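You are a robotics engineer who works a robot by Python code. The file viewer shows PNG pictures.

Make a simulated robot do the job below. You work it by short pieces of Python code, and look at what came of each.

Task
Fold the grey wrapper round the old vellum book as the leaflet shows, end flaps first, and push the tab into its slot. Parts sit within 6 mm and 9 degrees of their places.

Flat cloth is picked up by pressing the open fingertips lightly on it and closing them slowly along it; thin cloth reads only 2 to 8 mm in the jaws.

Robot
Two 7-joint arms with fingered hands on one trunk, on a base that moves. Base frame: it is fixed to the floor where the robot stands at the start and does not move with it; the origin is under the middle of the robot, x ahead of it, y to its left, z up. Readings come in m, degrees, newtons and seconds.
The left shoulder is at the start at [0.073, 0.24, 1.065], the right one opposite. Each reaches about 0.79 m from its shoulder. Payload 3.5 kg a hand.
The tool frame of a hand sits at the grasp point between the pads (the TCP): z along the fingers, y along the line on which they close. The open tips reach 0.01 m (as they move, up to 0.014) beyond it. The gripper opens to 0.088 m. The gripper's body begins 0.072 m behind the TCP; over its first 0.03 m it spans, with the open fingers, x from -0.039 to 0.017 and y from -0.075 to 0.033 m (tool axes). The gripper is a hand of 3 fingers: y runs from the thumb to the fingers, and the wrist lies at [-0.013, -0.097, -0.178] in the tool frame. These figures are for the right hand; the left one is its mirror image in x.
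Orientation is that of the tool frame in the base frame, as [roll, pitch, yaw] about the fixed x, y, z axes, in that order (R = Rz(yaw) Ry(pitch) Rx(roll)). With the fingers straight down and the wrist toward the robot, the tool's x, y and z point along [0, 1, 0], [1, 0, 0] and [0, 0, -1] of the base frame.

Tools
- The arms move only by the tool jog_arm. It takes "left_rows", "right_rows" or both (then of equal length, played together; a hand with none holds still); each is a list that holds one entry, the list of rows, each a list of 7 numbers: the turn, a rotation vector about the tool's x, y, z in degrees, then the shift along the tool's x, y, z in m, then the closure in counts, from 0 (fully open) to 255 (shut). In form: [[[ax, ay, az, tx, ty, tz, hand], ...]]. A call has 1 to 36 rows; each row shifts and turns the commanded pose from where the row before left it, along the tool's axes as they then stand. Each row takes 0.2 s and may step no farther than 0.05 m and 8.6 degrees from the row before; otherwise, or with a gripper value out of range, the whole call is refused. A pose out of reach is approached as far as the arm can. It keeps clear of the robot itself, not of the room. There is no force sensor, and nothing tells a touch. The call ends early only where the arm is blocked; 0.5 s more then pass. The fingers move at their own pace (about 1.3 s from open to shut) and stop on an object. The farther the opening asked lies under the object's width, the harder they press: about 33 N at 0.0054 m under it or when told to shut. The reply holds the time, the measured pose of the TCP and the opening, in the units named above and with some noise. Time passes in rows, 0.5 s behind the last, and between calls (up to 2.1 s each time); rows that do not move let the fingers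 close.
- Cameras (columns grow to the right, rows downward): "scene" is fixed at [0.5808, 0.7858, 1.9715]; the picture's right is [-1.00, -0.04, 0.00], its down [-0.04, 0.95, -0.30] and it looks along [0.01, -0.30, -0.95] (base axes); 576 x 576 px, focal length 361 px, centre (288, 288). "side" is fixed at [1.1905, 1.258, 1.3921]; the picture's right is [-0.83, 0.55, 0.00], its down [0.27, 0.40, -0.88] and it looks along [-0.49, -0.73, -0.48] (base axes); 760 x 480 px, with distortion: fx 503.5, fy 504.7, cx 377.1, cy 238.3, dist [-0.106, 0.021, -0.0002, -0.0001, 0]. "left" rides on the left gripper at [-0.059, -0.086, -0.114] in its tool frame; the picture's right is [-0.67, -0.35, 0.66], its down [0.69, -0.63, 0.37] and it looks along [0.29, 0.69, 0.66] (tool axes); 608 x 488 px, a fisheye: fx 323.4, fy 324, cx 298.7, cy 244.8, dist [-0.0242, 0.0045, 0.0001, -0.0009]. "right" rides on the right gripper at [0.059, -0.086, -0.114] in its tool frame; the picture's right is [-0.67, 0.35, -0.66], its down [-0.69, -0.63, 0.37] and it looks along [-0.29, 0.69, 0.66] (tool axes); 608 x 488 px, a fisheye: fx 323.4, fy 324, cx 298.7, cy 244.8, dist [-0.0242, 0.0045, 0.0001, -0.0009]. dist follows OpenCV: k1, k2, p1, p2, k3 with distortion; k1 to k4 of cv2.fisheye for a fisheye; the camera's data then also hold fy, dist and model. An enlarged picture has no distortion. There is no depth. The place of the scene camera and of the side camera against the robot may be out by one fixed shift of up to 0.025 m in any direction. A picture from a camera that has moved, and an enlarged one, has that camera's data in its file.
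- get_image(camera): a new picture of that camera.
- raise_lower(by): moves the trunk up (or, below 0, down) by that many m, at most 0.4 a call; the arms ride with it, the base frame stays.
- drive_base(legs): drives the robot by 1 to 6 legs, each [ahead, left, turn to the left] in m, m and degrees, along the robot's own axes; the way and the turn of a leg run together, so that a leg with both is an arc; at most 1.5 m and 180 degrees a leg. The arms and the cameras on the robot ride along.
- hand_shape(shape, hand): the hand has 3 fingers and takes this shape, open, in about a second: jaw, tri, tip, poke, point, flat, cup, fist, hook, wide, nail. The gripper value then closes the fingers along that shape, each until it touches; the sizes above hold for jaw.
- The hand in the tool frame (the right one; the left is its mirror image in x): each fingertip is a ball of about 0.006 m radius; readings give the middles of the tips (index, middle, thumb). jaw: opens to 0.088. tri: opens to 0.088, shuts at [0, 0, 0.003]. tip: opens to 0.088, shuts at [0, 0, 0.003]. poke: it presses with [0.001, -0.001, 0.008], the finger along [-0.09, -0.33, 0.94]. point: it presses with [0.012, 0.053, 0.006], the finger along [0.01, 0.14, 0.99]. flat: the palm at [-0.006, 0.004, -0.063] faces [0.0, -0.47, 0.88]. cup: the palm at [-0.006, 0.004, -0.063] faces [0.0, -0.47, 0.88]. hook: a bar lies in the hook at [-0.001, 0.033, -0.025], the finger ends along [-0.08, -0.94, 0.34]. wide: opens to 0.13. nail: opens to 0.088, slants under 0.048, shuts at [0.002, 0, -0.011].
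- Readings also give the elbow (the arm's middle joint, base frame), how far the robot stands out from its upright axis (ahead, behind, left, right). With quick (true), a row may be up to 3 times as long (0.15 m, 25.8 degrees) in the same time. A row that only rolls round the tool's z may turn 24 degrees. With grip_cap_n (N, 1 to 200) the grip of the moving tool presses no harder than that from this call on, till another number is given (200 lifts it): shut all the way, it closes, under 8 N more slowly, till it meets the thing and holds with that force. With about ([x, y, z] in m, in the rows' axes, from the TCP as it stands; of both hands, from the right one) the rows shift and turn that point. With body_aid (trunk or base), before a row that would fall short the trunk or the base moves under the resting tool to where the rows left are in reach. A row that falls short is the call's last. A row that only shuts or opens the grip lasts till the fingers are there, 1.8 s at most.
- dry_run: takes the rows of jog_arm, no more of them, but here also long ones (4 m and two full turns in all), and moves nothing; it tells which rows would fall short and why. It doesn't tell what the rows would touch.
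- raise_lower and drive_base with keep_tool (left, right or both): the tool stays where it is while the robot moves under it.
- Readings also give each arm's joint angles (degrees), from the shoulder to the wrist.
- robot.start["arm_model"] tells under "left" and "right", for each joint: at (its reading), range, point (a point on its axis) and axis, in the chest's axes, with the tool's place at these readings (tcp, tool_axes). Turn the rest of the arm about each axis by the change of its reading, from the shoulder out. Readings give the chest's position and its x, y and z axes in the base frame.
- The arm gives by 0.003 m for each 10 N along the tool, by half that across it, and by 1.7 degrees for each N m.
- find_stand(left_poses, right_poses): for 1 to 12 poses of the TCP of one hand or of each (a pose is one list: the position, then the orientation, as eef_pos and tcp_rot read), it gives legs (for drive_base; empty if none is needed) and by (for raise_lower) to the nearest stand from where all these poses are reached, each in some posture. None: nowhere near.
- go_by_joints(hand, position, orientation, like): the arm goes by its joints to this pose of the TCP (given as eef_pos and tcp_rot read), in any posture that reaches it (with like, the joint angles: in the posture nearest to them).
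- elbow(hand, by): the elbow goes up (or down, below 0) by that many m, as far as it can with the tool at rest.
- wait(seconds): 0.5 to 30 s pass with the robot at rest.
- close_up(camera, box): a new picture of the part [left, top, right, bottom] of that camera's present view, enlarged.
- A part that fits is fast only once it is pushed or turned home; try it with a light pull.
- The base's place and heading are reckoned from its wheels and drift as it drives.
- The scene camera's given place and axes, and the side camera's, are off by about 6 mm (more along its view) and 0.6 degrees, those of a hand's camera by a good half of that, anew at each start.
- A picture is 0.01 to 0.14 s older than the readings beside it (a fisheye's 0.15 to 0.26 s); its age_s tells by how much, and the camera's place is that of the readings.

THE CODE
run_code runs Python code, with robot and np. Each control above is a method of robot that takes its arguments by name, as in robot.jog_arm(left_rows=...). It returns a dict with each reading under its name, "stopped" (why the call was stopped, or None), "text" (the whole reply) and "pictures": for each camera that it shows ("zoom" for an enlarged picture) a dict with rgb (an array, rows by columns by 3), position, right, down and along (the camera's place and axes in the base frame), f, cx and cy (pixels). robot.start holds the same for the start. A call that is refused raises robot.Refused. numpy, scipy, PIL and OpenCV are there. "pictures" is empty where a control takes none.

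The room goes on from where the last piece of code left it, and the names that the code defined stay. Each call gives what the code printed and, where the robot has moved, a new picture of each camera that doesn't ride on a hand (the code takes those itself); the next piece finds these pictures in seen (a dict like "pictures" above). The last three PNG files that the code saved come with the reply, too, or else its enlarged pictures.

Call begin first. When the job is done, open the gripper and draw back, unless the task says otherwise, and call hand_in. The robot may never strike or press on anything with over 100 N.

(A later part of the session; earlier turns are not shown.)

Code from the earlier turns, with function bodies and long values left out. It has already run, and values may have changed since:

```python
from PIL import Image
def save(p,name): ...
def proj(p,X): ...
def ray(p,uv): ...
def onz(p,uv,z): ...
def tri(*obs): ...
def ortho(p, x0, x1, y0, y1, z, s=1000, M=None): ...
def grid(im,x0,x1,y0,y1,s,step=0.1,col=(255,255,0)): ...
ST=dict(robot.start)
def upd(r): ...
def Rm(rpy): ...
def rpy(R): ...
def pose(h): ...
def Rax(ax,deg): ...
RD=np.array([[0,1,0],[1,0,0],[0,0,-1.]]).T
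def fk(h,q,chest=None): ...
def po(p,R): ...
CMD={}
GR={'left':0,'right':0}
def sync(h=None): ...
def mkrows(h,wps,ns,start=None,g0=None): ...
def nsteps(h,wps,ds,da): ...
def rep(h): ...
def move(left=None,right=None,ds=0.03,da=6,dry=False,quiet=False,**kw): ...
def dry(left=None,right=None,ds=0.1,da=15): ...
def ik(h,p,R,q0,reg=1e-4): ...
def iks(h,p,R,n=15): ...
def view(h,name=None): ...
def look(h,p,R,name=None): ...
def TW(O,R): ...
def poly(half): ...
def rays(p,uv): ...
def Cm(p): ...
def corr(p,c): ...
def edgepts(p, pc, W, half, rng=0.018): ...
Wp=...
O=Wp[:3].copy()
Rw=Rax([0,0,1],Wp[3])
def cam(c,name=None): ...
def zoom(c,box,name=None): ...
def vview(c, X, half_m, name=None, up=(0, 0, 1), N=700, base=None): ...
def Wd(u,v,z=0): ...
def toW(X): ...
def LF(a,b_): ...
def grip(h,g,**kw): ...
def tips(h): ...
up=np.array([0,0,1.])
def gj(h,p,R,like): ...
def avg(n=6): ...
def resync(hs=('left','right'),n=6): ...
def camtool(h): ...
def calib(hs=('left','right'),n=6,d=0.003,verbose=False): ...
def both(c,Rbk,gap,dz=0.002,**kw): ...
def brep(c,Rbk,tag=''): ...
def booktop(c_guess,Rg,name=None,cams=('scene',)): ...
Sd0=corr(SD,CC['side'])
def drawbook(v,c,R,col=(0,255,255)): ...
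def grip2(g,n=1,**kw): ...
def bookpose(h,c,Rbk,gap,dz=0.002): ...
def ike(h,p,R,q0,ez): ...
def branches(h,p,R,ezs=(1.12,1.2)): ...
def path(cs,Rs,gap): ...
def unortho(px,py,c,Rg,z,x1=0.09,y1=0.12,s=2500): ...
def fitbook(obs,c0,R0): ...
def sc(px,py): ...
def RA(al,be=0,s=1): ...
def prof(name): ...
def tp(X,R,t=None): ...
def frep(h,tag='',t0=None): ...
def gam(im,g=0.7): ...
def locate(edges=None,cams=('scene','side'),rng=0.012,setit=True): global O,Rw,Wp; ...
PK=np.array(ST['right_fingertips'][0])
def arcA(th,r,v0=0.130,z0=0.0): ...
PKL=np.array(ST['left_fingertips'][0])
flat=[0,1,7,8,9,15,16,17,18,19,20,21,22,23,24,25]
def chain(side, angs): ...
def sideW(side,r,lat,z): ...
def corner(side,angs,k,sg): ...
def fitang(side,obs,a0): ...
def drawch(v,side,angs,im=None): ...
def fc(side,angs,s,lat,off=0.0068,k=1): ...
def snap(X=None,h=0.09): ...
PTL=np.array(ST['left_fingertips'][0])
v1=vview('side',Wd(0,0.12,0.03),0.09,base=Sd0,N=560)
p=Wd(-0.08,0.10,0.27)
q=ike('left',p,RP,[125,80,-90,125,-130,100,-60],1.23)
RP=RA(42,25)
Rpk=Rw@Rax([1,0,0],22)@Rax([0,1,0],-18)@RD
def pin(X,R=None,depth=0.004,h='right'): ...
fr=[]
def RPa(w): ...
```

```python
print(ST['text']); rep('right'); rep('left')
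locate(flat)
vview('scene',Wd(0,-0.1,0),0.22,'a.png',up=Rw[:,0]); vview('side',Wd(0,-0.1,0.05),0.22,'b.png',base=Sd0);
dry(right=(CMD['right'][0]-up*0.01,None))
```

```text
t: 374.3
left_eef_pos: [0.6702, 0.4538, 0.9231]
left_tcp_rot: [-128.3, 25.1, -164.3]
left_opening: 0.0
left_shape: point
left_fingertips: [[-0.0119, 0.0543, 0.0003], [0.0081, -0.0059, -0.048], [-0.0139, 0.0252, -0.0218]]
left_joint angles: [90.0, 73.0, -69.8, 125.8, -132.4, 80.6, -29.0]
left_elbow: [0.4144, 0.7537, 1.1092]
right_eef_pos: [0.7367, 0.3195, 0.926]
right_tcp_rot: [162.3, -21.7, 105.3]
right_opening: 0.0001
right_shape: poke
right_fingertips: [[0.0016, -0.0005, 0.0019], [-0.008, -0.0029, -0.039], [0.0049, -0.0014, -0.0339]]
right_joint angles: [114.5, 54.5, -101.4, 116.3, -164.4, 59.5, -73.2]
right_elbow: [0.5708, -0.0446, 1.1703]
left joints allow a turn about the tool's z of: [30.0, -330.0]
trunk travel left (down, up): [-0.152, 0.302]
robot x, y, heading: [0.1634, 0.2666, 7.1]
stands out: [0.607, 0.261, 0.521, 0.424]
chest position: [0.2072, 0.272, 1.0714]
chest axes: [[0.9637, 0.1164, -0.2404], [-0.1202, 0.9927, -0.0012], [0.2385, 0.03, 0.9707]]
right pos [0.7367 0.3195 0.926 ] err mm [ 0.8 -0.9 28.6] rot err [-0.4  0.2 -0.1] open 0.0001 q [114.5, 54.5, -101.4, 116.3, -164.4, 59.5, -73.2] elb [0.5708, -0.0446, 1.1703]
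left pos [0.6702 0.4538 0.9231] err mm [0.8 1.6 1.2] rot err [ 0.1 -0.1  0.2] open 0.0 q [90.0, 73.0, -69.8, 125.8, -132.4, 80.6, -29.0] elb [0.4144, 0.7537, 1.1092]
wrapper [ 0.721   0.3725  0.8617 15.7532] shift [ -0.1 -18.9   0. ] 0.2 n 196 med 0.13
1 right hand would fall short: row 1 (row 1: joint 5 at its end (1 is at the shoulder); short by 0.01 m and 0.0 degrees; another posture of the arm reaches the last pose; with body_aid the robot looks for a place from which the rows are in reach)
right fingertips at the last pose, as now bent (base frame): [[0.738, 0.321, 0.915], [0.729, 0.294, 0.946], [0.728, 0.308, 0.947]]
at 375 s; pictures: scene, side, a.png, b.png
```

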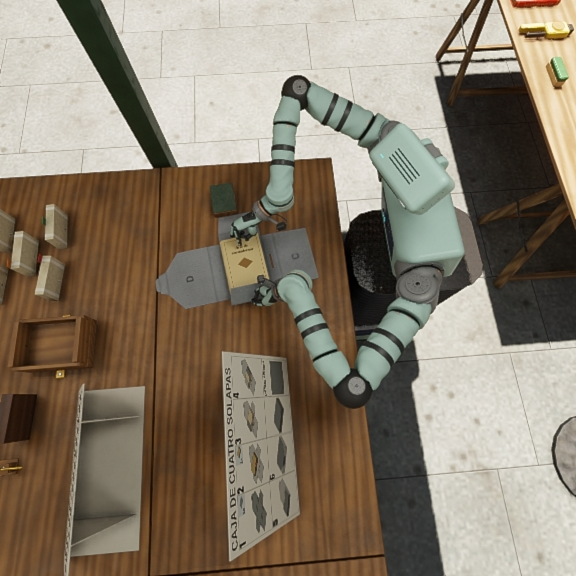

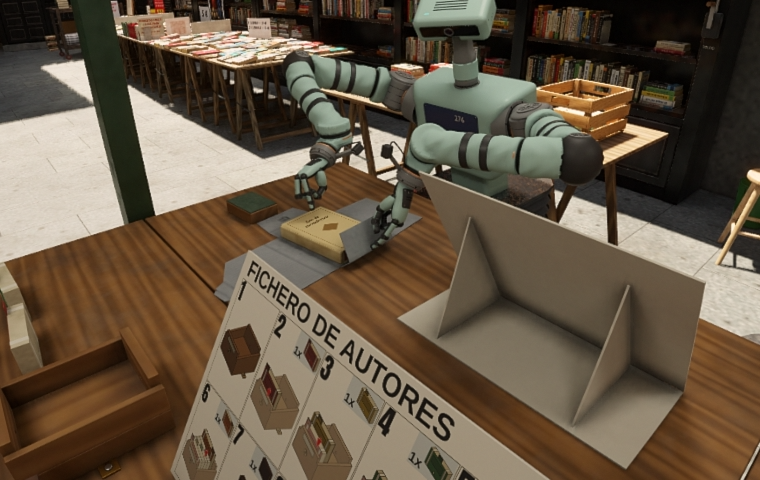

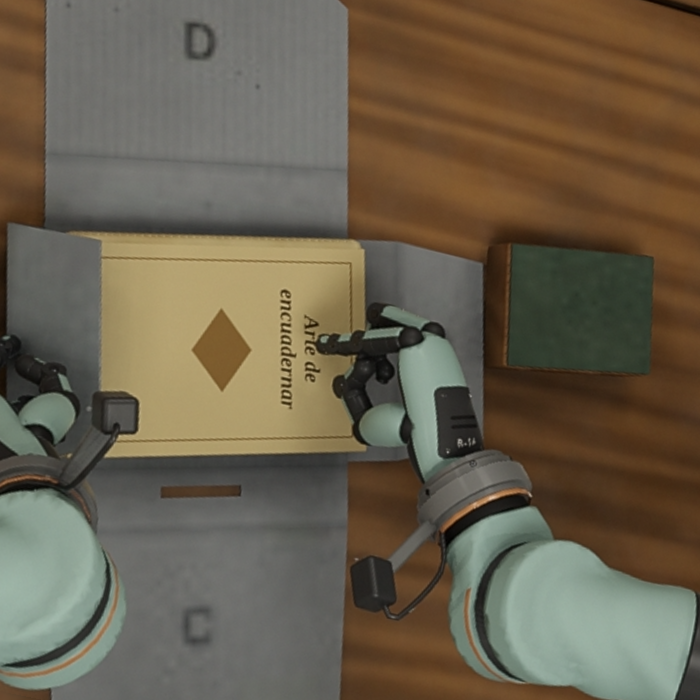

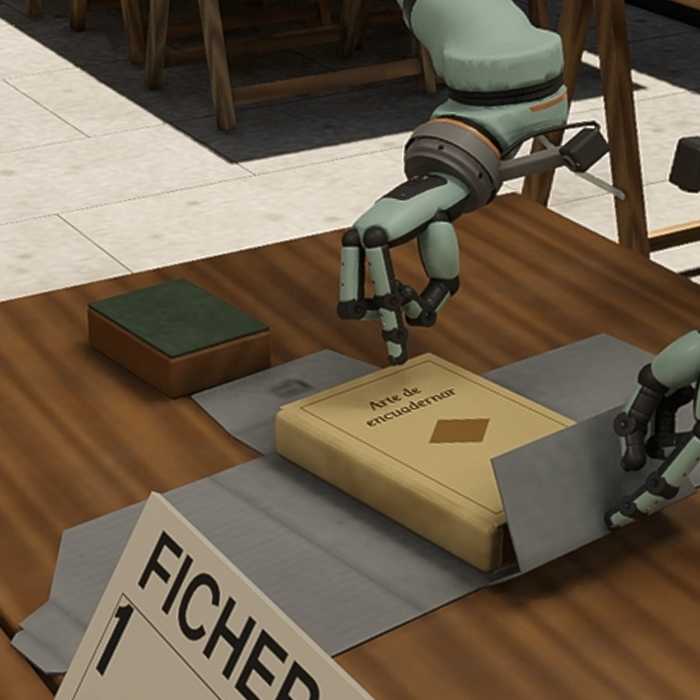

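```python
class Short(Exception): pass
def move(left=None,right=None,ds=0.03,da=6,dry=False,quiet=False,tol=0.011,**kw):
    W={h:(w if isinstance(w,list) else [w]) for h,w in(('left',left),('right',right)) if w is not None}
    ns=np.max([nsteps(h,w,ds,da) for h,w in W.items()],axis=0)
    RP_={h:mkrows(h,w,ns) for h,w in W.items()}
    N=int(sum(ns))
    if dry:
        r=robot.dry_run(**{h+'_rows':[RP_[h][0][:36]] for h in W}); print(N,r['text']); return r
    for i in range(0,N,36):
        rows={h+'_rows':[RP_[h][0][i:i+36]] for h in W}
        d=robot.dry_run(**rows)['text']
        if 'every row is in reach' not in d or 'short' in d: raise Short(d)
        r=upd(robot.jog_arm(**rows,**kw))
        for h in W:
            p,R,g=RP_[h][1][min(i+36,N)-1]; CMD[h]=(p,R); GR[h]=g
        bad=[h for h in W if np.linalg.norm(pose(h)[0]-CMD[h][0])>tol]
        extra=[l for l in r['text'].split('\n') if 'short' in l or 'block' in l]
        if r.get('stopped') or bad or extra:
            for h in W: rep(h)
            raise Short(str(r.get('stopped'))+str(extra)+str(bad))
        for h in W:
            if ST[h+'_elbow'][2]<1.05: print('LOW ELBOW',h,ST[h+'_elbow'])
    if not quiet:
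        for h in W: rep(h)
    return True
sync('right')
move(right=(CMD['right'][0]+up*0.06-Rw[:,1]*0.04,None))
move(left=[tp(Wd(0,0.16,0.03),RA(52,25),PTL),tp(Wd(0,0.17,0.06),RA(52,25),PTL)],ds=0.005)
for yaw,be,ti in((30,15,0),(45,15,0),(60,15,0),(45,15,10)):
    R=Rw@Rax([0,0,1],yaw)@Rax([1,0,0],ti)@Rax([0,1,0],-be)@RD; print(yaw,be,ti)
    branches('right',*tp(Wd(0,-0.03,0.035),R,PK),ezs=(1.18,))
    branches('right',*tp(Wd(0,-0.125,0.005),R,PK),ezs=(1.18,))
v1=vview('side',Wd(0,0.12,0.03),0.09,'a.png',base=Sd0,N=560)
```

```text
right pos [0.7508 0.2797 0.9842] err mm [ 3.2 -1.3 -1.8] rot err [0. 0. 0.] open 0.0001 q [120.5, 64.3, -100.9, 117.4, -150.9, 52.7, -81.9] elb [0.5415, -0.0811, 1.2007]
left pos [0.6568 0.4977 0.9537] err mm [0.5 0.6 0.1] rot err [ 0.  -0.1 -0.1] open 0.0805 q [89.3, 83.5, -65.8, 127.7, -123.2, 78.3, -36.7] elb [0.3698, 0.7775, 1.1281]
30 15 0
   [119, 49, -109, 107, 49, -35, 94] e0 m37 el[0.58, -0.01, 1.18] | [119, 49, -109, 107, -149, 35, -105] e0 m15 el[0.58, -0.01, 1.18]
   [118, 59, -119, 108, 31, -22, 98] e0 m28 el[0.56, -0.07, 1.18] | [118, 59, -119, 108, -160, 22, -93] e0 m4 el[0.56, -0.07, 1.18]
45 15 0
   [119, 50, -111, 101, 63, -15, 59] e0 m36 el[0.58, -0.02, 1.18] | [119, 50, -111, 102, -124, 15, -129] e0 m36 el[0.58, -0.02, 1.18]
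   [119, 59, -122, 101, 133, -1, -24] e0 m25 el[0.56, -0.07, 1.18] | [119, 59, -122, 101, -49, 1, 156] e0 m16 el[0.56, -0.07, 1.18]
60 15 0
   [119, 48, -114, 93, 163, -14, -50] e0 m1 el[0.58, -0.01, 1.18] | [119, 48, -114, 93, -24, 14, 123] e0 m33 el[0.58, -0.01, 1.18]
   [119, 55, -126, 92, -157, -23, -91] e0 m7 el[0.57, -0.05, 1.18] | [119, 55, -126, 92, 12, 23, 77] e0 m21 el[0.57, -0.05, 1.18]
45 15 10
   [119, 50, -114, 97, 121, -7, 5] e0 m33 el[0.58, -0.02, 1.18] | [119, 50, -114, 97, -63, 7, -178] e0 m-6 el[0.58, -0.02, 1.18]
   [119, 57, -126, 95, -151, -14, -85] e0 m13 el[0.56, -0.06, 1.18] | [119, 57, -126, 95, 21, 14, 88] e0 m21 el[0.56, -0.06, 1.18]
at 379 s; pictures: scene, side, a.png
```

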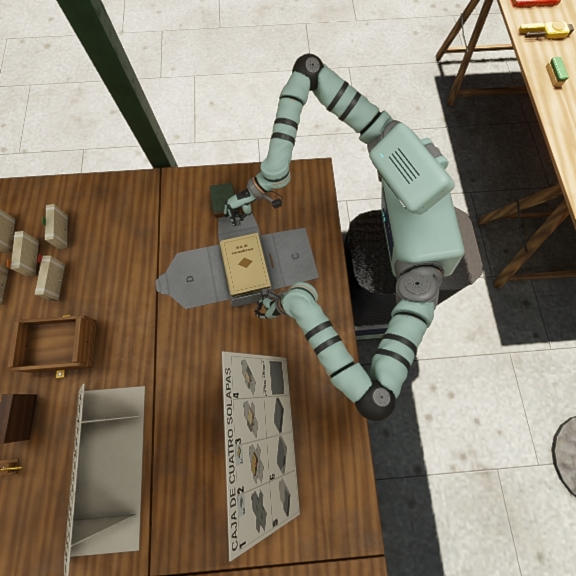

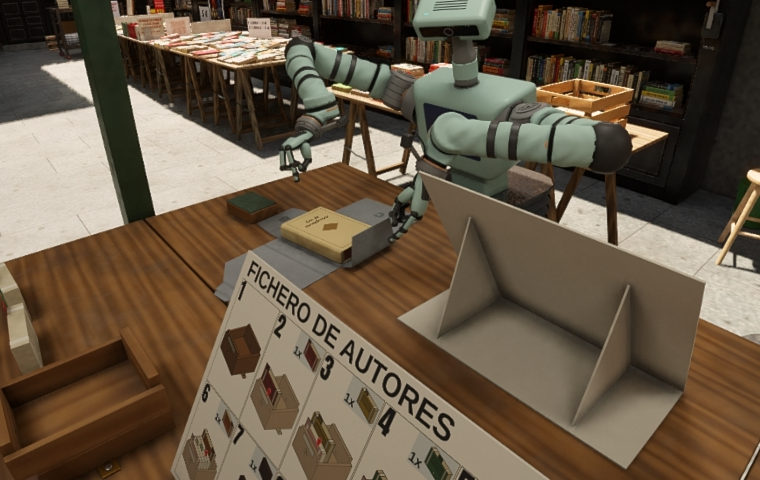

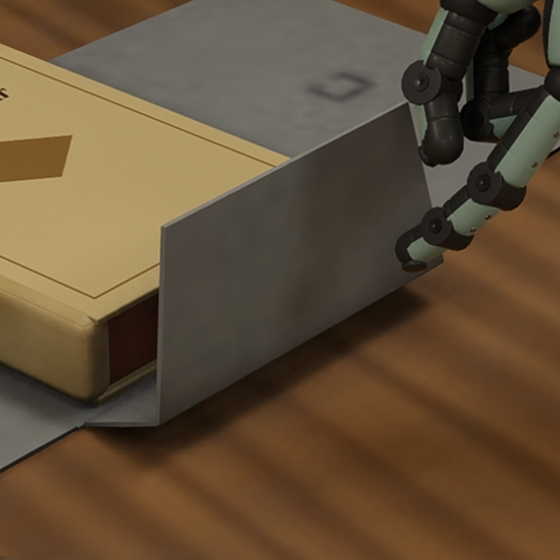

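```python
aA=fitang('A',[(v1,(158,425),1,1),(v1,(442,260),1,-1),(v1,(162,227),2,1),(v1,(408,102),2,-1)],(25,70))
move(left=tp(Wd(-0.02,0.22,0.10),RA(42,25),PTL))
def RPK(ti=10,be=18): return Rw@Rax([1,0,0],ti)@Rax([0,1,0],-be)@RD
Rpk=RPK()
p=Wd(-0.02,-0.2,0.25); move(right=(p,Rpk))
q=ike('right',p,Rpk,[130,70,-100,115,80,-70,100],1.24); print(q); gj('right',p,Rpk,q[0])
move(right=tp(Wd(0,-0.15,0.03),Rpk,PK)); calib(('right',),n=4)
pin(Wd(0,-0.15,0),depth=0.0035)
move(right=(CMD['right'][0]+Rw[:,1]*0.015,None),ds=0.002,quiet=True); frep('right')
locate(flat,rng=0.02,setit=False)
```

```text
A [21.9 74.9] res 0.5 [[0.0985, -0.0008], [0.1314, 0.0125], [0.124, 0.074]]
left pos [0.6264 0.5359 0.9913] err mm [-1.4  1.7  3.4] rot err [-0.3 -0.2  0.5] open 0.0805 q [97.5, 89.4, -66.1, 131.0, -122.6, 93.3, -42.4] elb [0.3434, 0.7833, 1.1595]
right pos [0.7536 0.1711 1.1116] err mm [-2.4 -3.5 -0.1] rot err [ 0.  -0.  -0.1] open 0.0001 q [142.1, 81.3, -106.5, 114.5, -117.0, 55.3, -124.2] elb [0.4601, -0.1419, 1.2499]
(array([ 137.14678542,   80.4798574 , -100.69053058,  113.28655559,   92.47564079,  -57.94947121,   85.23640258]), np.float64(9.663178588232136e-12), np.float64(30.713444413753678), array([ 0.4713835 , -0.14368065,  1.24      ]))
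right pos [0.7562 0.1738 1.1105] err mm [ 0.2 -0.8 -1.2] rot err [ 0.2  0.3 -0.1] open 0.0001 q [134.6, 81.4, -97.5, 114.1, 92.6, -59.5, 85.6] elb [0.4699, -0.1465, 1.2395]
right pos [0.7604 0.2264 0.8928] err mm [-2.3  0.9 -0.8] rot err [-0.1  0.2 -0.1] open 0.0001 q [105.8, 65.6, -98.7, 118.6, 45.6, -59.4, 121.0] elb [0.5519, -0.1061, 1.1388]
right mean [-0.9   1.    0.54 -0.03  0.09 -0.04 -0.98  0.86  0.94  0.11  0.11 -0.02] sd [0.3  0.99 0.38 0.   0.   0.   0.49 0.42 0.48 0.04 0.05 0.04]
pin arm [ 1.2 -0.6  2.5] tip(cmd) [   0.4 -151.     2.8] f [ 1.6 -0.5  1.9] [  4.9  -1.4 -33.9]
 arm [ 2.1 -3.2  2.1] tip(cmd) [   2.1 -135.6    2.3] f [1.9 1.  3. ] [  4.9  -1.4 -33.9]
wrapper [ 0.7209  0.3725  0.8617 15.7726] shift [-0.1 -0.   0. ] 0.02 n 205 med 0.16
at 394 s; pictures: scene, side, 557_zoom.png, 558_zoom.png
```

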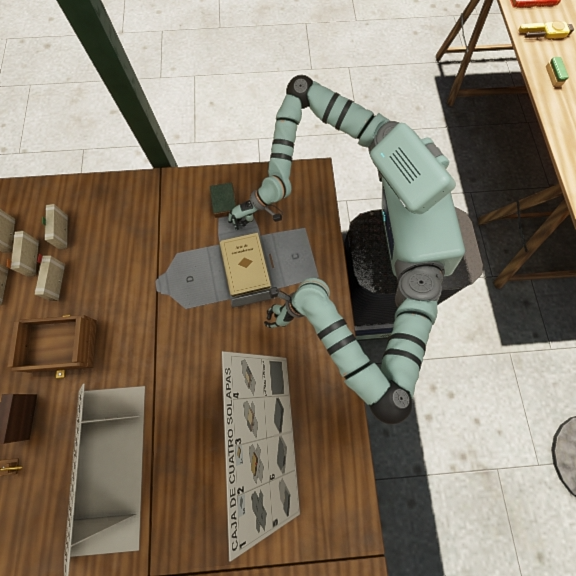

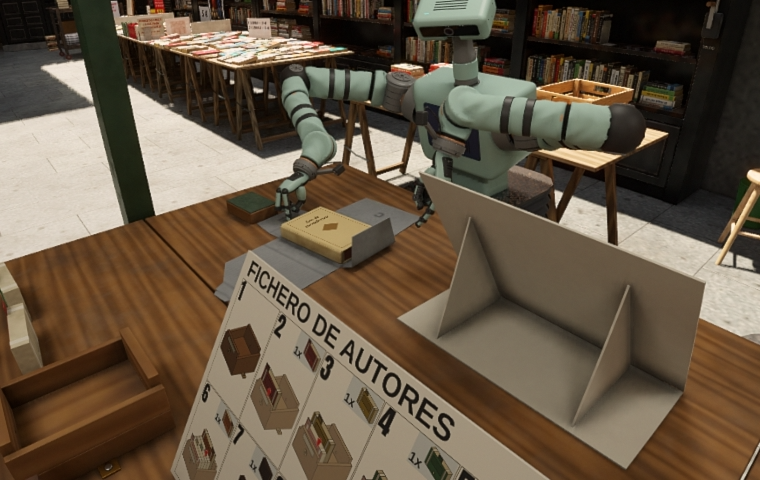

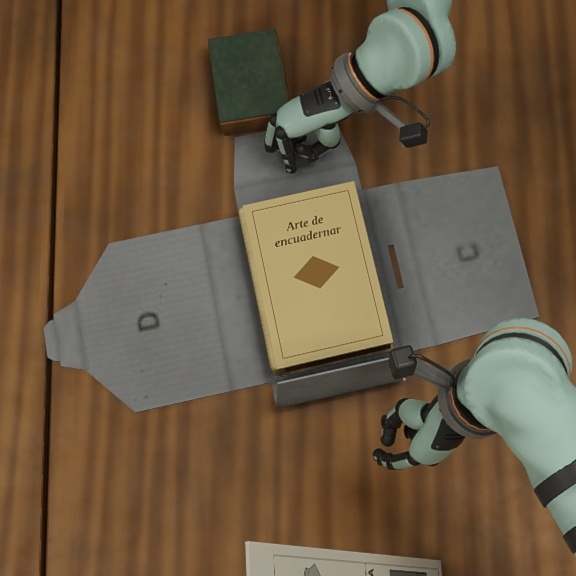

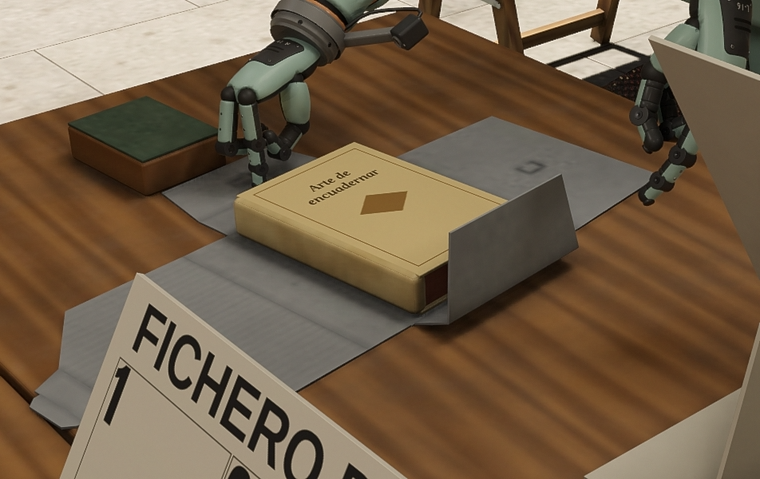

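```python
move(right=(CMD['right'][0]-up*0.0015-Rw[:,1]*0.002,None),ds=0.001,quiet=True); frep('right')
RP=RA(45,25)
move(left=[tp(Wd(0,0.175,0.05),RP,PTL),tp(Wd(0,0.165,0.008),RP,PTL)],ds=0.012)
fr=[]
move(left=[tp(Wd(0,0.140,0.0068),RP,PTL),tp(Wd(0,0.129,0.0068),RP,PTL)],ds=0.003,quiet=True); frep('left'); snap()
move(left=[tp(fc('A',(w,0),0.029,0,k=0),RPa(w),PTL) for w in (35,42,50,58,66)],ds=0.003,quiet=True); frep('left'); snap()
move(left=[tp(fc('A',(w,0),0.027,0,k=0),RPa(w),PTL) for w in (73,80,86,91)],ds=0.003,quiet=True); frep('left'); frep('right'); snap()
Image.fromarray(gam(np.hstack(fr))).save('a.png'); locate(flat,setit=False)
vview('left',Wd(0.0,0.1,0.03),0.08,'b.png');
```

```text
arm [ 2.6 -1.3  3.8] tip(cmd) [   2.1 -137.6    0.8] f [1.9 1.  3. ] [  4.9  -1.4 -33.9]
left pos [0.6594 0.4883 0.899 ] err mm [-1.2  0.1  1.3] rot err [ 0.1 -0.2  0. ] open 0.0805 q [87.6, 75.3, -71.5, 127.5, -137.5, 85.4, -30.3] elb [0.404, 0.7615, 1.1014]
 arm [-0.4  2.5  1.2] tip(cmd) [ -0.4 127.8   6.5] f [-11.8  51.5   0.5] [-15.4  25.2 -23.5]
 arm [1.  1.9 0.1] tip(cmd) [ -0.4 117.9  22.3] f [-11.7  53.6  -1.1] [-13.8  26.  -22.8]
 arm [1.  1.9 0.2] tip(cmd) [ -0.4 104.7  25.8] f [-11.7  52.5  -0.1] [-13.8  26.  -22.8]
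 arm [ 1.9 -2.6  4.2] tip(cmd) [   1.9 -137.6    1.3] f [2.  0.9 2.4] [  5.   -2.  -34.4]
wrapper [ 0.7209  0.3726  0.8617 15.779 ] shift [-0.   0.1  0. ] 0.03 n 197 med 0.13
at 406 s; pictures: scene, side, a.png, b.png
```

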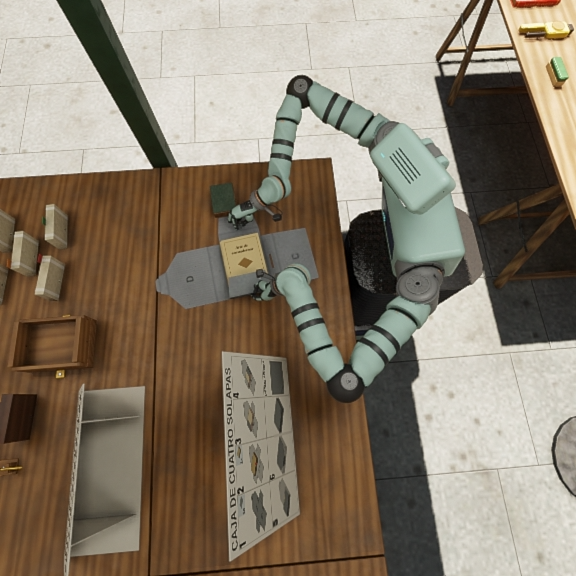

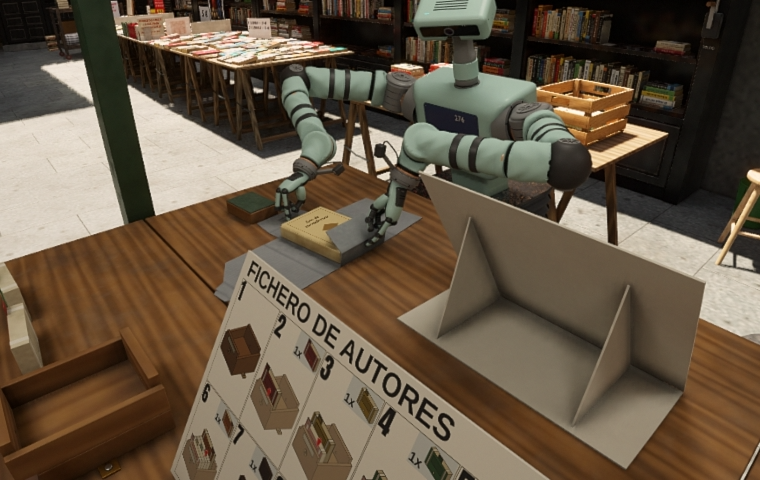

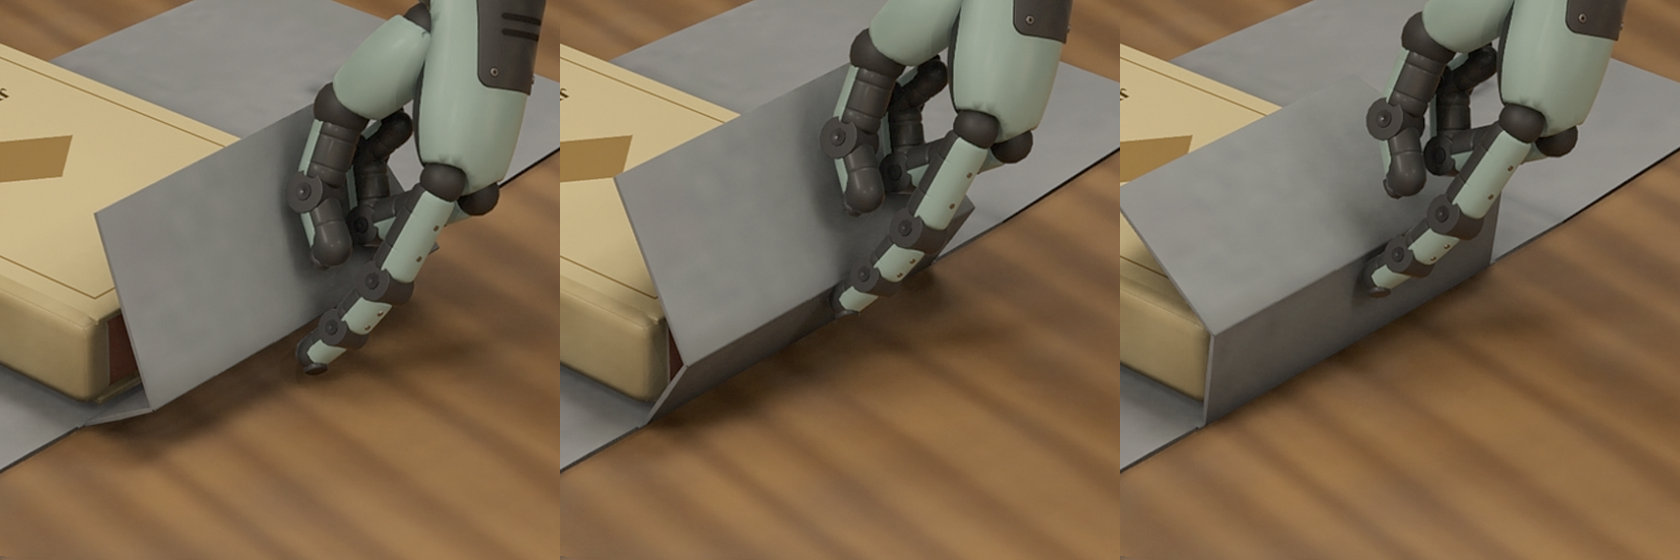

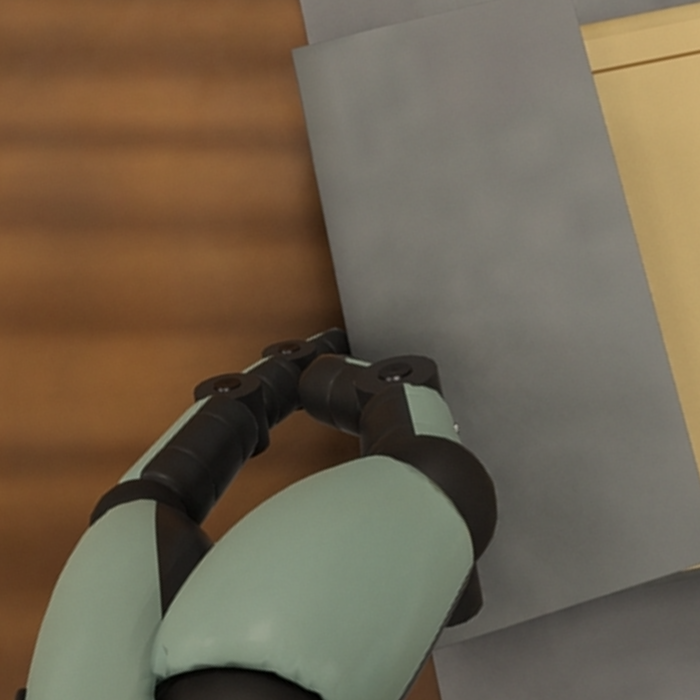

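```python
RP=RA(52,25); fr=[]
move(left=tp(Wd(0,0.1008,0.0265),RP,PTL),ds=0.001,quiet=True); frep('left'); snap(Wd(0,0.09,0.03))
v1=vview('side',Wd(0,0.09,0.03),0.09,base=Sd0,N=560)
move(left=[tp(Wd(0,v,z),RP,PTL) for v,z in((0.103,0.034),(0.101,0.040),(0.096,0.0435),(0.088,0.044),(0.078,0.043),(0.070,0.0415))],ds=0.002,quiet=True); frep('left'); snap(Wd(0,0.09,0.03))
move(left=tp(Wd(0,0.069,0.0395),RP,PTL),ds=0.002,quiet=True); frep('left'); upd(robot.wait(seconds=2)); snap(Wd(0,0.09,0.03))
Image.fromarray(gam(np.hstack(fr))).save('a.png')
```

```text
arm [1.  4.8 1.7] tip(cmd) [ -0.7 101.2  25.9] f [-11.4  52.7  -0.6] [-13.8  26.  -22.8]
 arm [0.8 2.  2.6] tip(cmd) [-1.2 69.6 40.9] f [-11.   52.1  -0.1] [-13.8  26.  -22.8]
 arm [0.4 1.3 1.2] tip(cmd) [ 0.5 68.4 40.2] f [-13.1  51.6  -0.2] [-13.8  26.  -22.8]
at 416 s; pictures: scene, side, a.png
```

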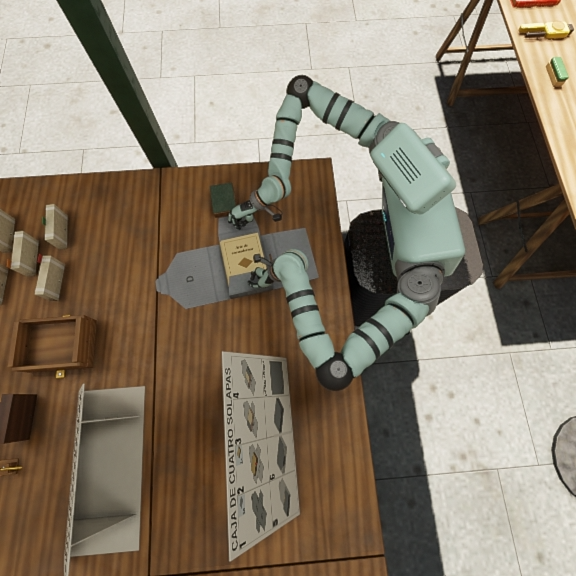

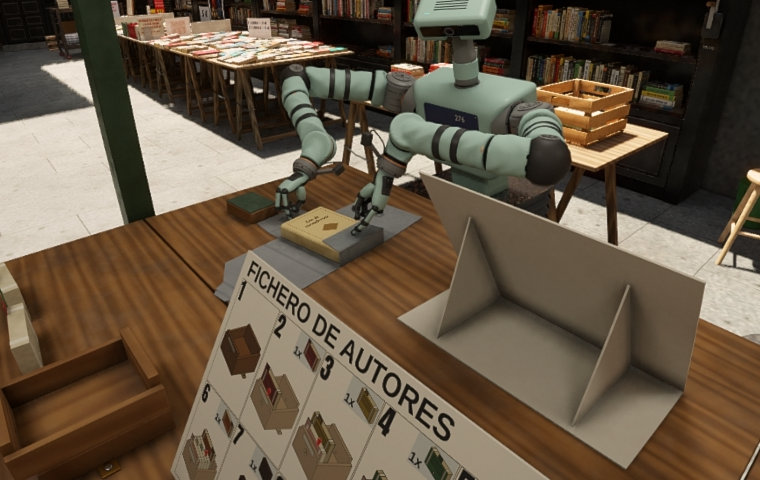

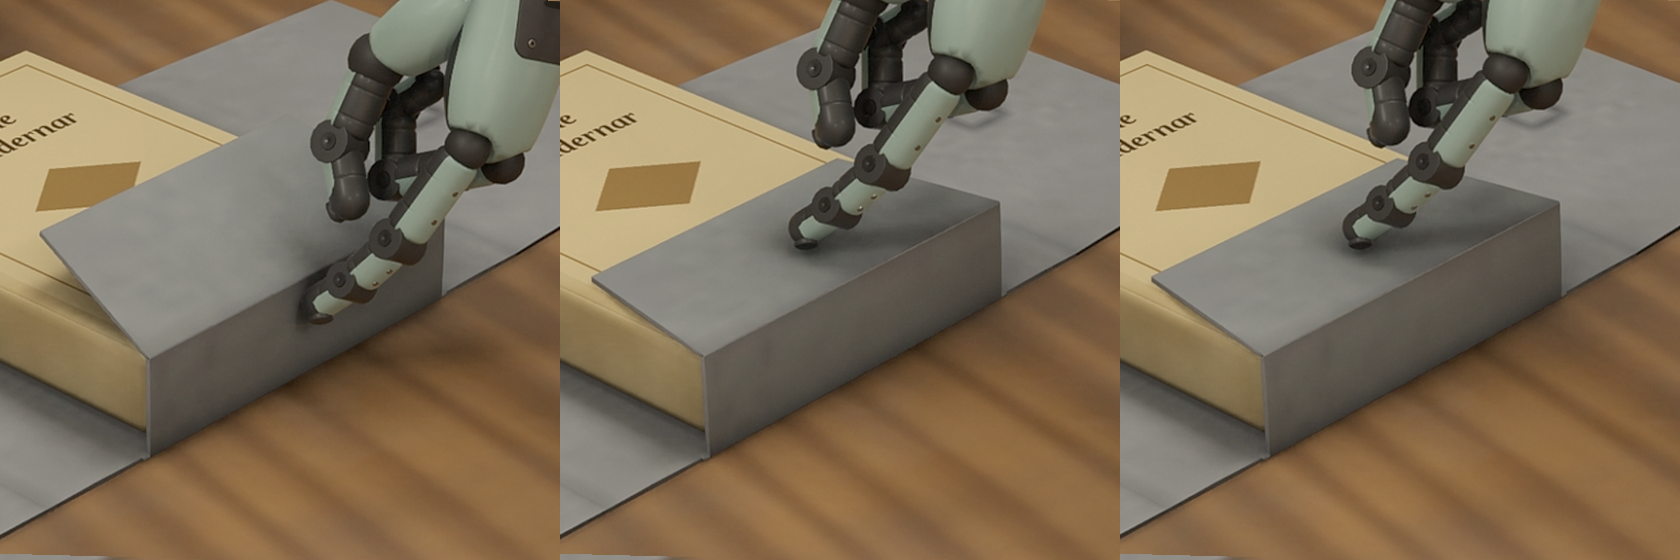

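```python
print(toW(tips('left')).round(4))
fitang('A',[(v1,(1265-1120,355),1,1),(v1,(1560-1120,202),1,-1),(v1,(1152-1120,279),2,1)],(90,90))
move(left=[tp(Wd(0,0.075,0.06),RP,PTL),tp(Wd(0,0.10,0.10),RP,PTL),tp(Wd(-0.03,0.15,0.13),RP,PTL)],ds=0.008)
upd(robot.wait(seconds=1))
v1=vview('side',Wd(0,0.09,0.03),0.09,'a.png',base=Sd0,N=560)
Bt=Wd(0.004,0,0.016); booktop(Bt,Rw,'b.png',('scene','right'))
```

```text
[[ 0.      0.0701  0.0423]
 [-0.0501  0.0729  0.1005]
 [-0.0136  0.0725  0.0742]]
A [90.8 90.3] res 0.4 [[0.0985, -0.0008], [0.098, 0.0347], [0.036, 0.0335]]
left pos [0.6314 0.4715 1.0249] err mm [-1.4  1.8  1.3] rot err [-0.3 -0.3  0.2] open 0.0001 q [96.7, 82.2, -57.8, 129.7, -118.5, 91.2, -37.7] elb [0.3756, 0.7693, 1.146]
at 421 s; pictures: scene, side, a.png, b.png
```

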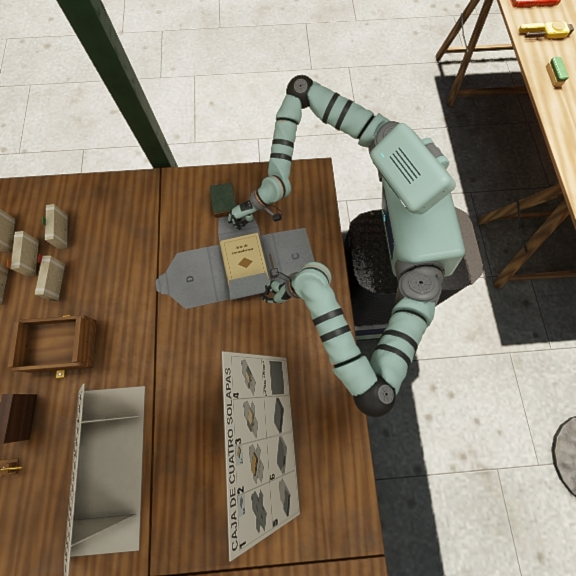

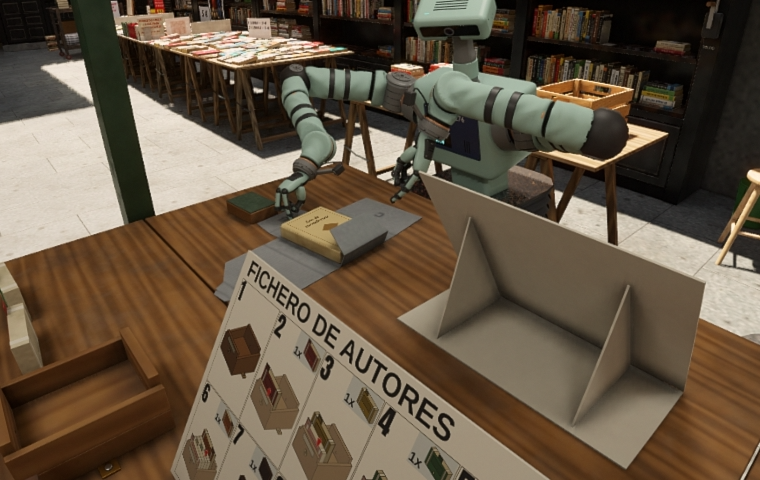

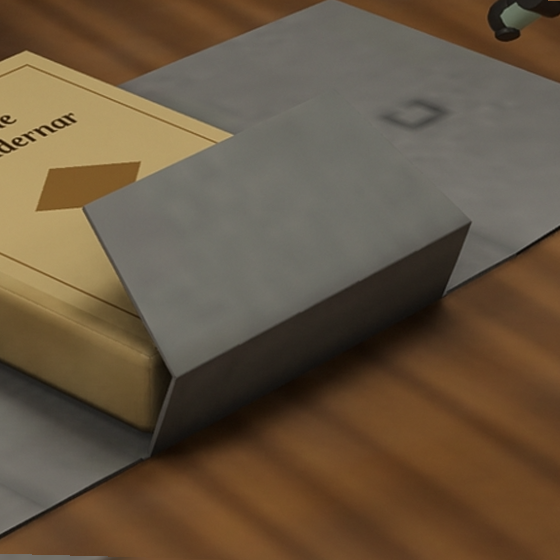

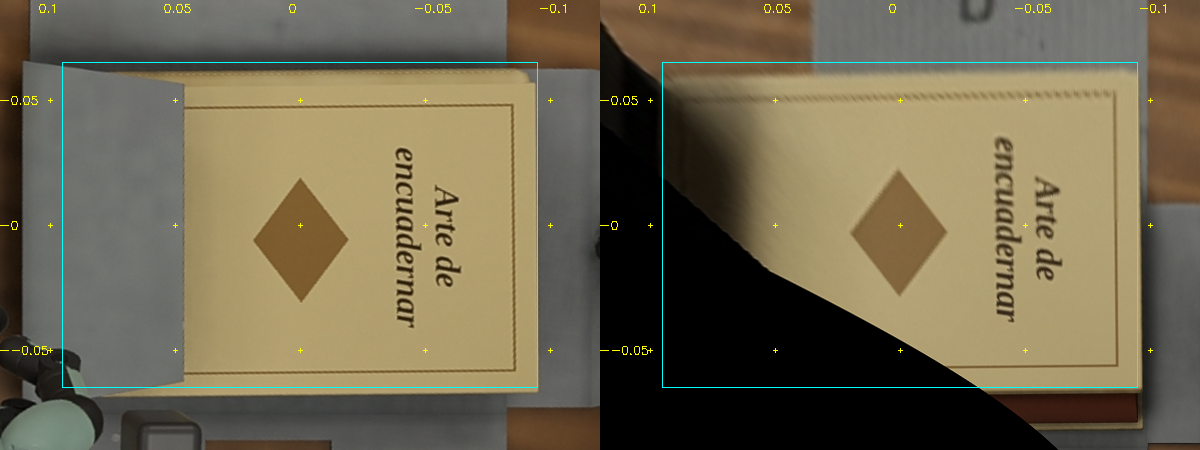

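```python
aA=fitang('A',[(v1,(174,377),1,1),(v1,(471,223),1,-1),(v1,(83,208),2,1)],(70,70))
move(right=(CMD['right'][0]+up*0.015,None),ds=0.003,quiet=True)
move(right=(Wd(-0.04,-0.2,0.25),None))
locate(flat)
RB5=RA(5,0,-1)
for v in(-0.2,-0.15): branches('right',Wd(-0.03,v+0.03,0.0),RB5,ezs=(1.14,1.22))
def RPKL(ti=10,be=18,yaw=0): return Rw@Rax([0,0,1],yaw)@Rax([1,0,0],-ti)@Rax([0,1,0],-be)@RD
print('left pin'); branches('left',Wd(0,0.05,0.035),RPKL(20)); branches('left',Wd(0,0.05,0.035),RPKL(20,18,25))
vs=vview('scene',Wd(0,-0.2,0),0.12,'a.png',up=Rw[:,0])
```

```text
A [68.7 76.4] res 0.6 [[0.0985, -0.0008], [0.1114, 0.0323], [0.0606, 0.0678]]
right pos [0.7407 0.1696 1.1103] err mm [ 3.9  0.4 -1.4] rot err [0.2 0.1 0. ] open 0.0001 q [131.3, 83.7, -93.3, 118.0, 91.5, -62.0, 87.9] elb [0.4623, -0.1559, 1.2323]
wrapper [ 0.7207  0.3723  0.8617 15.8007] shift [-0.3 -0.1  0. ] 0.05 n 218 med 0.2
   [111, 39, -99, 85, 128, -119, -172] e0 m0 el[0.59, 0.03, 1.14] | [111, 39, -99, 85, -133, 119, -73] e0 m31 el[0.59, 0.03, 1.14]
   [131, 29, -132, 85, 138, -86, 169] e0 m3 el[0.56, 0.09, 1.22] | [131, 29, -132, 85, -93, 86, -61] e0 m15 el[0.56, 0.09, 1.22]
   [113, 32, -99, 80, 132, -120, -169] e0 m3 el[0.59, 0.07, 1.14] | [113, 32, -99, 81, -130, 120, -70] e0 m34 el[0.59, 0.07, 1.14]
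   [134, 20, -134, 80, 146, -86, 168] e0 m4 el[0.55, 0.14, 1.22] | [134, 20, -134, 80, -84, 86, -61] e0 m13 el[0.55, 0.14, 1.22]
left pin
   [100, 59, -93, 124, 51, -87, 152] e0 m20 el[0.47, 0.7, 1.12] | [100, 59, -93, 124, -179, 87, -79] e0 m-15 el[0.47, 0.7, 1.12]
   [122, 54, -118, 124, 49, -76, 166] e0 m6 el[0.48, 0.65, 1.2] | [122, 54, -118, 124, -174, 76, -56] e0 m-10 el[0.48, 0.65, 1.2]
   [104, 46, -93, 118, 79, -121, -175] e0 m-3 el[0.51, 0.64, 1.12] | [104, 46, -93, 118, 176, 121, -78] e0 m-12 el[0.51, 0.64, 1.12]
   [123, 41, -115, 117, 79, -102, -171] e0 m1 el[0.51, 0.59, 1.2] | [123, 41, -115, 117, -164, 102, -54] e0 m0 el[0.51, 0.59, 1.2]
at 424 s; pictures: scene, side, a.png
```

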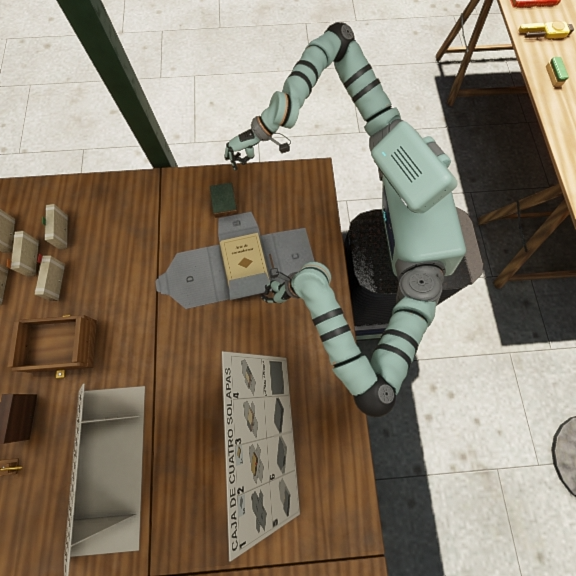

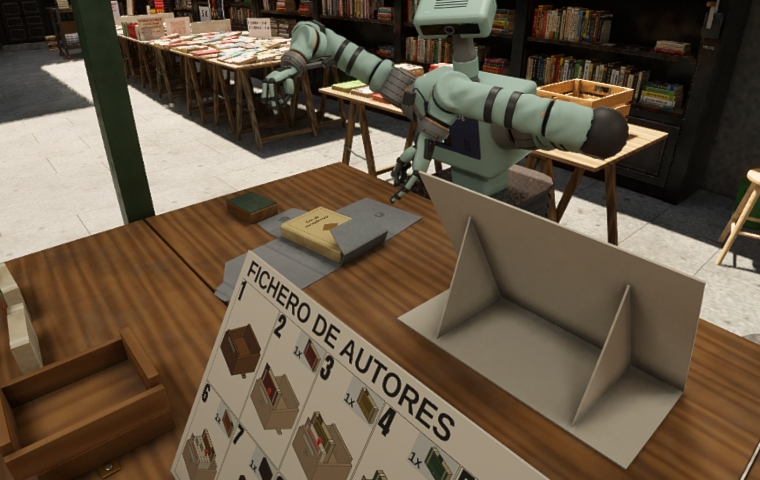

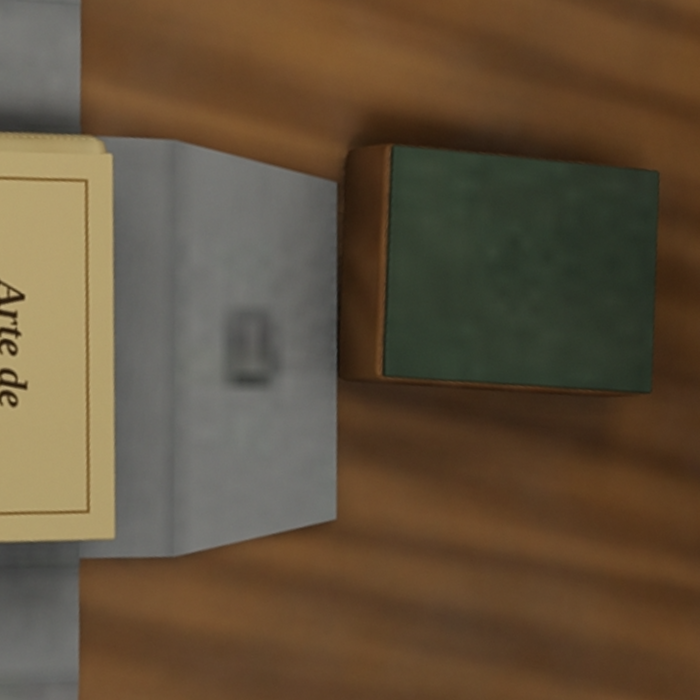

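```python
move(left=tp(Wd(-0.03,0.19,0.14),RP,PTL))
p=Wd(-0.04,-0.26,0.24); q=ike('right',p,RA(15,10,-1),[130,60,-100,95,-110,100,-70],1.25); print(q); gj('right',p,RA(15,10,-1),q[0])
upd(robot.hand_shape(shape='nail',hand='right')); grip('right',125); upd(robot.wait(seconds=2)); print(ST['right_fingertips'])
NTR=np.array(ST['right_fingertips'][0])
move(right=[tp(Wd(-0.033,-0.208,0.08),RB5,NTR),tp(Wd(-0.033,-0.208,0.018),RB5,NTR)],ds=0.02)
calib(('right',),n=6)
vview('right',Wd(-0.033,-0.2,0.005),0.05,'a.png');
```

```text
left pos [0.6193 0.5078 1.0347] err mm [-2.3 -0.2  1.1] rot err [-0.4 -0.2  0.1] open 0.0001 q [93.4, 90.8, -55.3, 130.6, -112.5, 87.8, -43.5] elb [0.3311, 0.7843, 1.1578]
(array([ 131.44050406,   65.11534715,  -93.20390958,   88.56827567, -128.72222421,  128.11237292,  -96.95206859]), np.float64(1.0537813896685558e-10), np.float64(35.27777579058019), array([ 0.51793438, -0.07767633,  1.25      ]))
right pos [0.753  0.1101 1.1027] err mm [-0.  -1.2  1. ] rot err [0.2 0.2 0.2] open 0.0001 q [133.5, 65.8, -95.0, 89.0, -126.9, 127.3, -96.9] elb [0.5101, -0.081, 1.2544]
[[0.0008, 0.0289, -0.01], [-0.0075, -0.0028, -0.0405], [0.0012, -0.0292, -0.0109]]
right pos [0.7372 0.1914 0.872 ] err mm [ 0.4 -0.1 -0.2] rot err [-0.1 -0.   0.1] open 0.0447 q [111.7, 42.3, -98.0, 88.6, -133.9, 121.0, -73.3] elb [0.5893, 0.0141, 1.1442]
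right mean [ 1.34  0.18  0.7  -0.1  -0.03  0.1   2.28 -0.82  1.17 -0.07 -0.07  0.03] sd [0.63 0.93 0.68 0.   0.   0.   0.59 0.45 0.62 0.03 0.08 0.04]
at 440 s; pictures: scene, side, a.png
```

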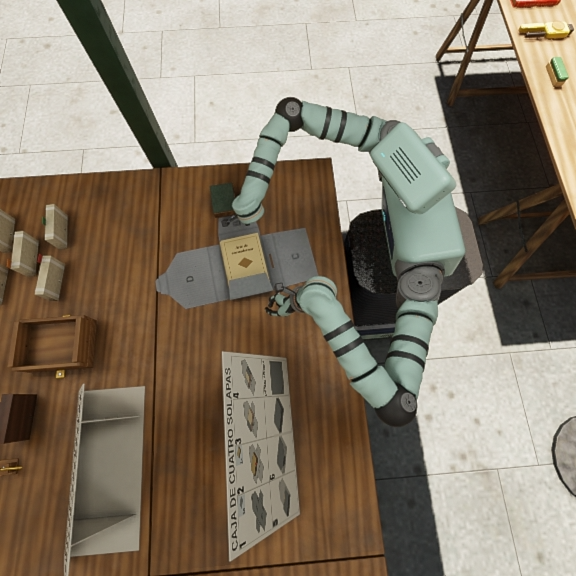

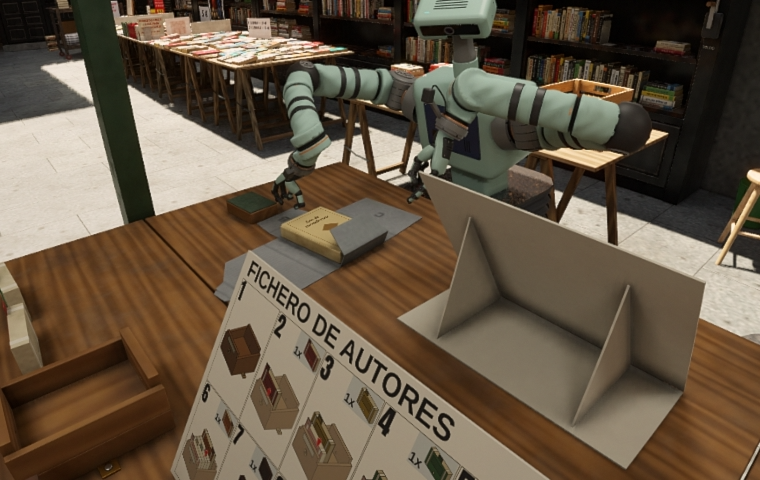

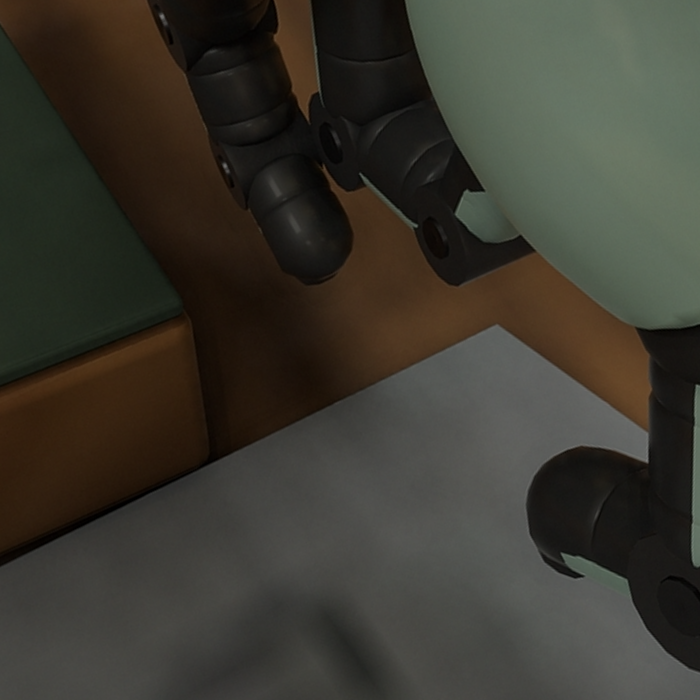

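```python
NTR=np.array([0.0,0.0285,-0.0110])
for z in (0.008,0.006,0.005,0.004,0.0035):
    move(right=tp(Wd(-0.030,-0.206,z),RB5,NTR),ds=0.003,quiet=True); frep('right',z)
move(right=tp(Wd(-0.030,-0.180,0.004),RB5,NTR),ds=0.002,quiet=True); frep('right')
flat=[0,1,7,8,9,15,16,17,18,19,20,21,22,23,24,25]
W0=Wp.copy(); O0=O.copy(); Rw0=Rw.copy()
Wp[:3]=Wd(0,0.016,0); locate(flat,setit=False); Wp=W0.copy()
vview('right',Wd(-0.033,-0.18,0.005),0.04,'a.png');
```

```text
0.008 arm [ 0.2 -0.4 -0.8] tip(cmd) [ -29.1 -206.1    6.4] f [ 0.9 28.7 -9.4] [  1.2 -29.2 -10.9]
0.006 arm [ 0.9 -0.6 -1.1] tip(cmd) [ -29.1 -206.1    4.4] f [ 0.9 28.7 -9.4] [  1.2 -29.2 -10.9]
0.005 arm [ 0.8 -0.6 -0.2] tip(cmd) [ -29.1 -206.1    3.4] f [ 0.9 28.7 -9.4] [  1.2 -29.2 -10.9]
0.004 arm [-0.4  0.   1.5] tip(cmd) [ -30.1 -205.5    4.5] f [ -0.1  28.  -11.5] [  1.2 -29.2 -10.9]
0.0035 arm [-2.2  1.   0.6] tip(cmd) [ -30.1 -205.5    4. ] f [ -0.1  28.  -11.5] [  1.2 -29.2 -10.9]
 arm [-0.7  0.1  1.3] tip(cmd) [ -30.1 -179.5    4.5] f [ -0.1  28.  -11.5] [  1.2 -29.2 -10.9]
wrapper [ 0.7186  0.3895  0.8617 14.9886] shift [ 2.6 17.1  0. ] -0.81 n 206 med 0.2
at 447 s; pictures: scene, side, a.png
```

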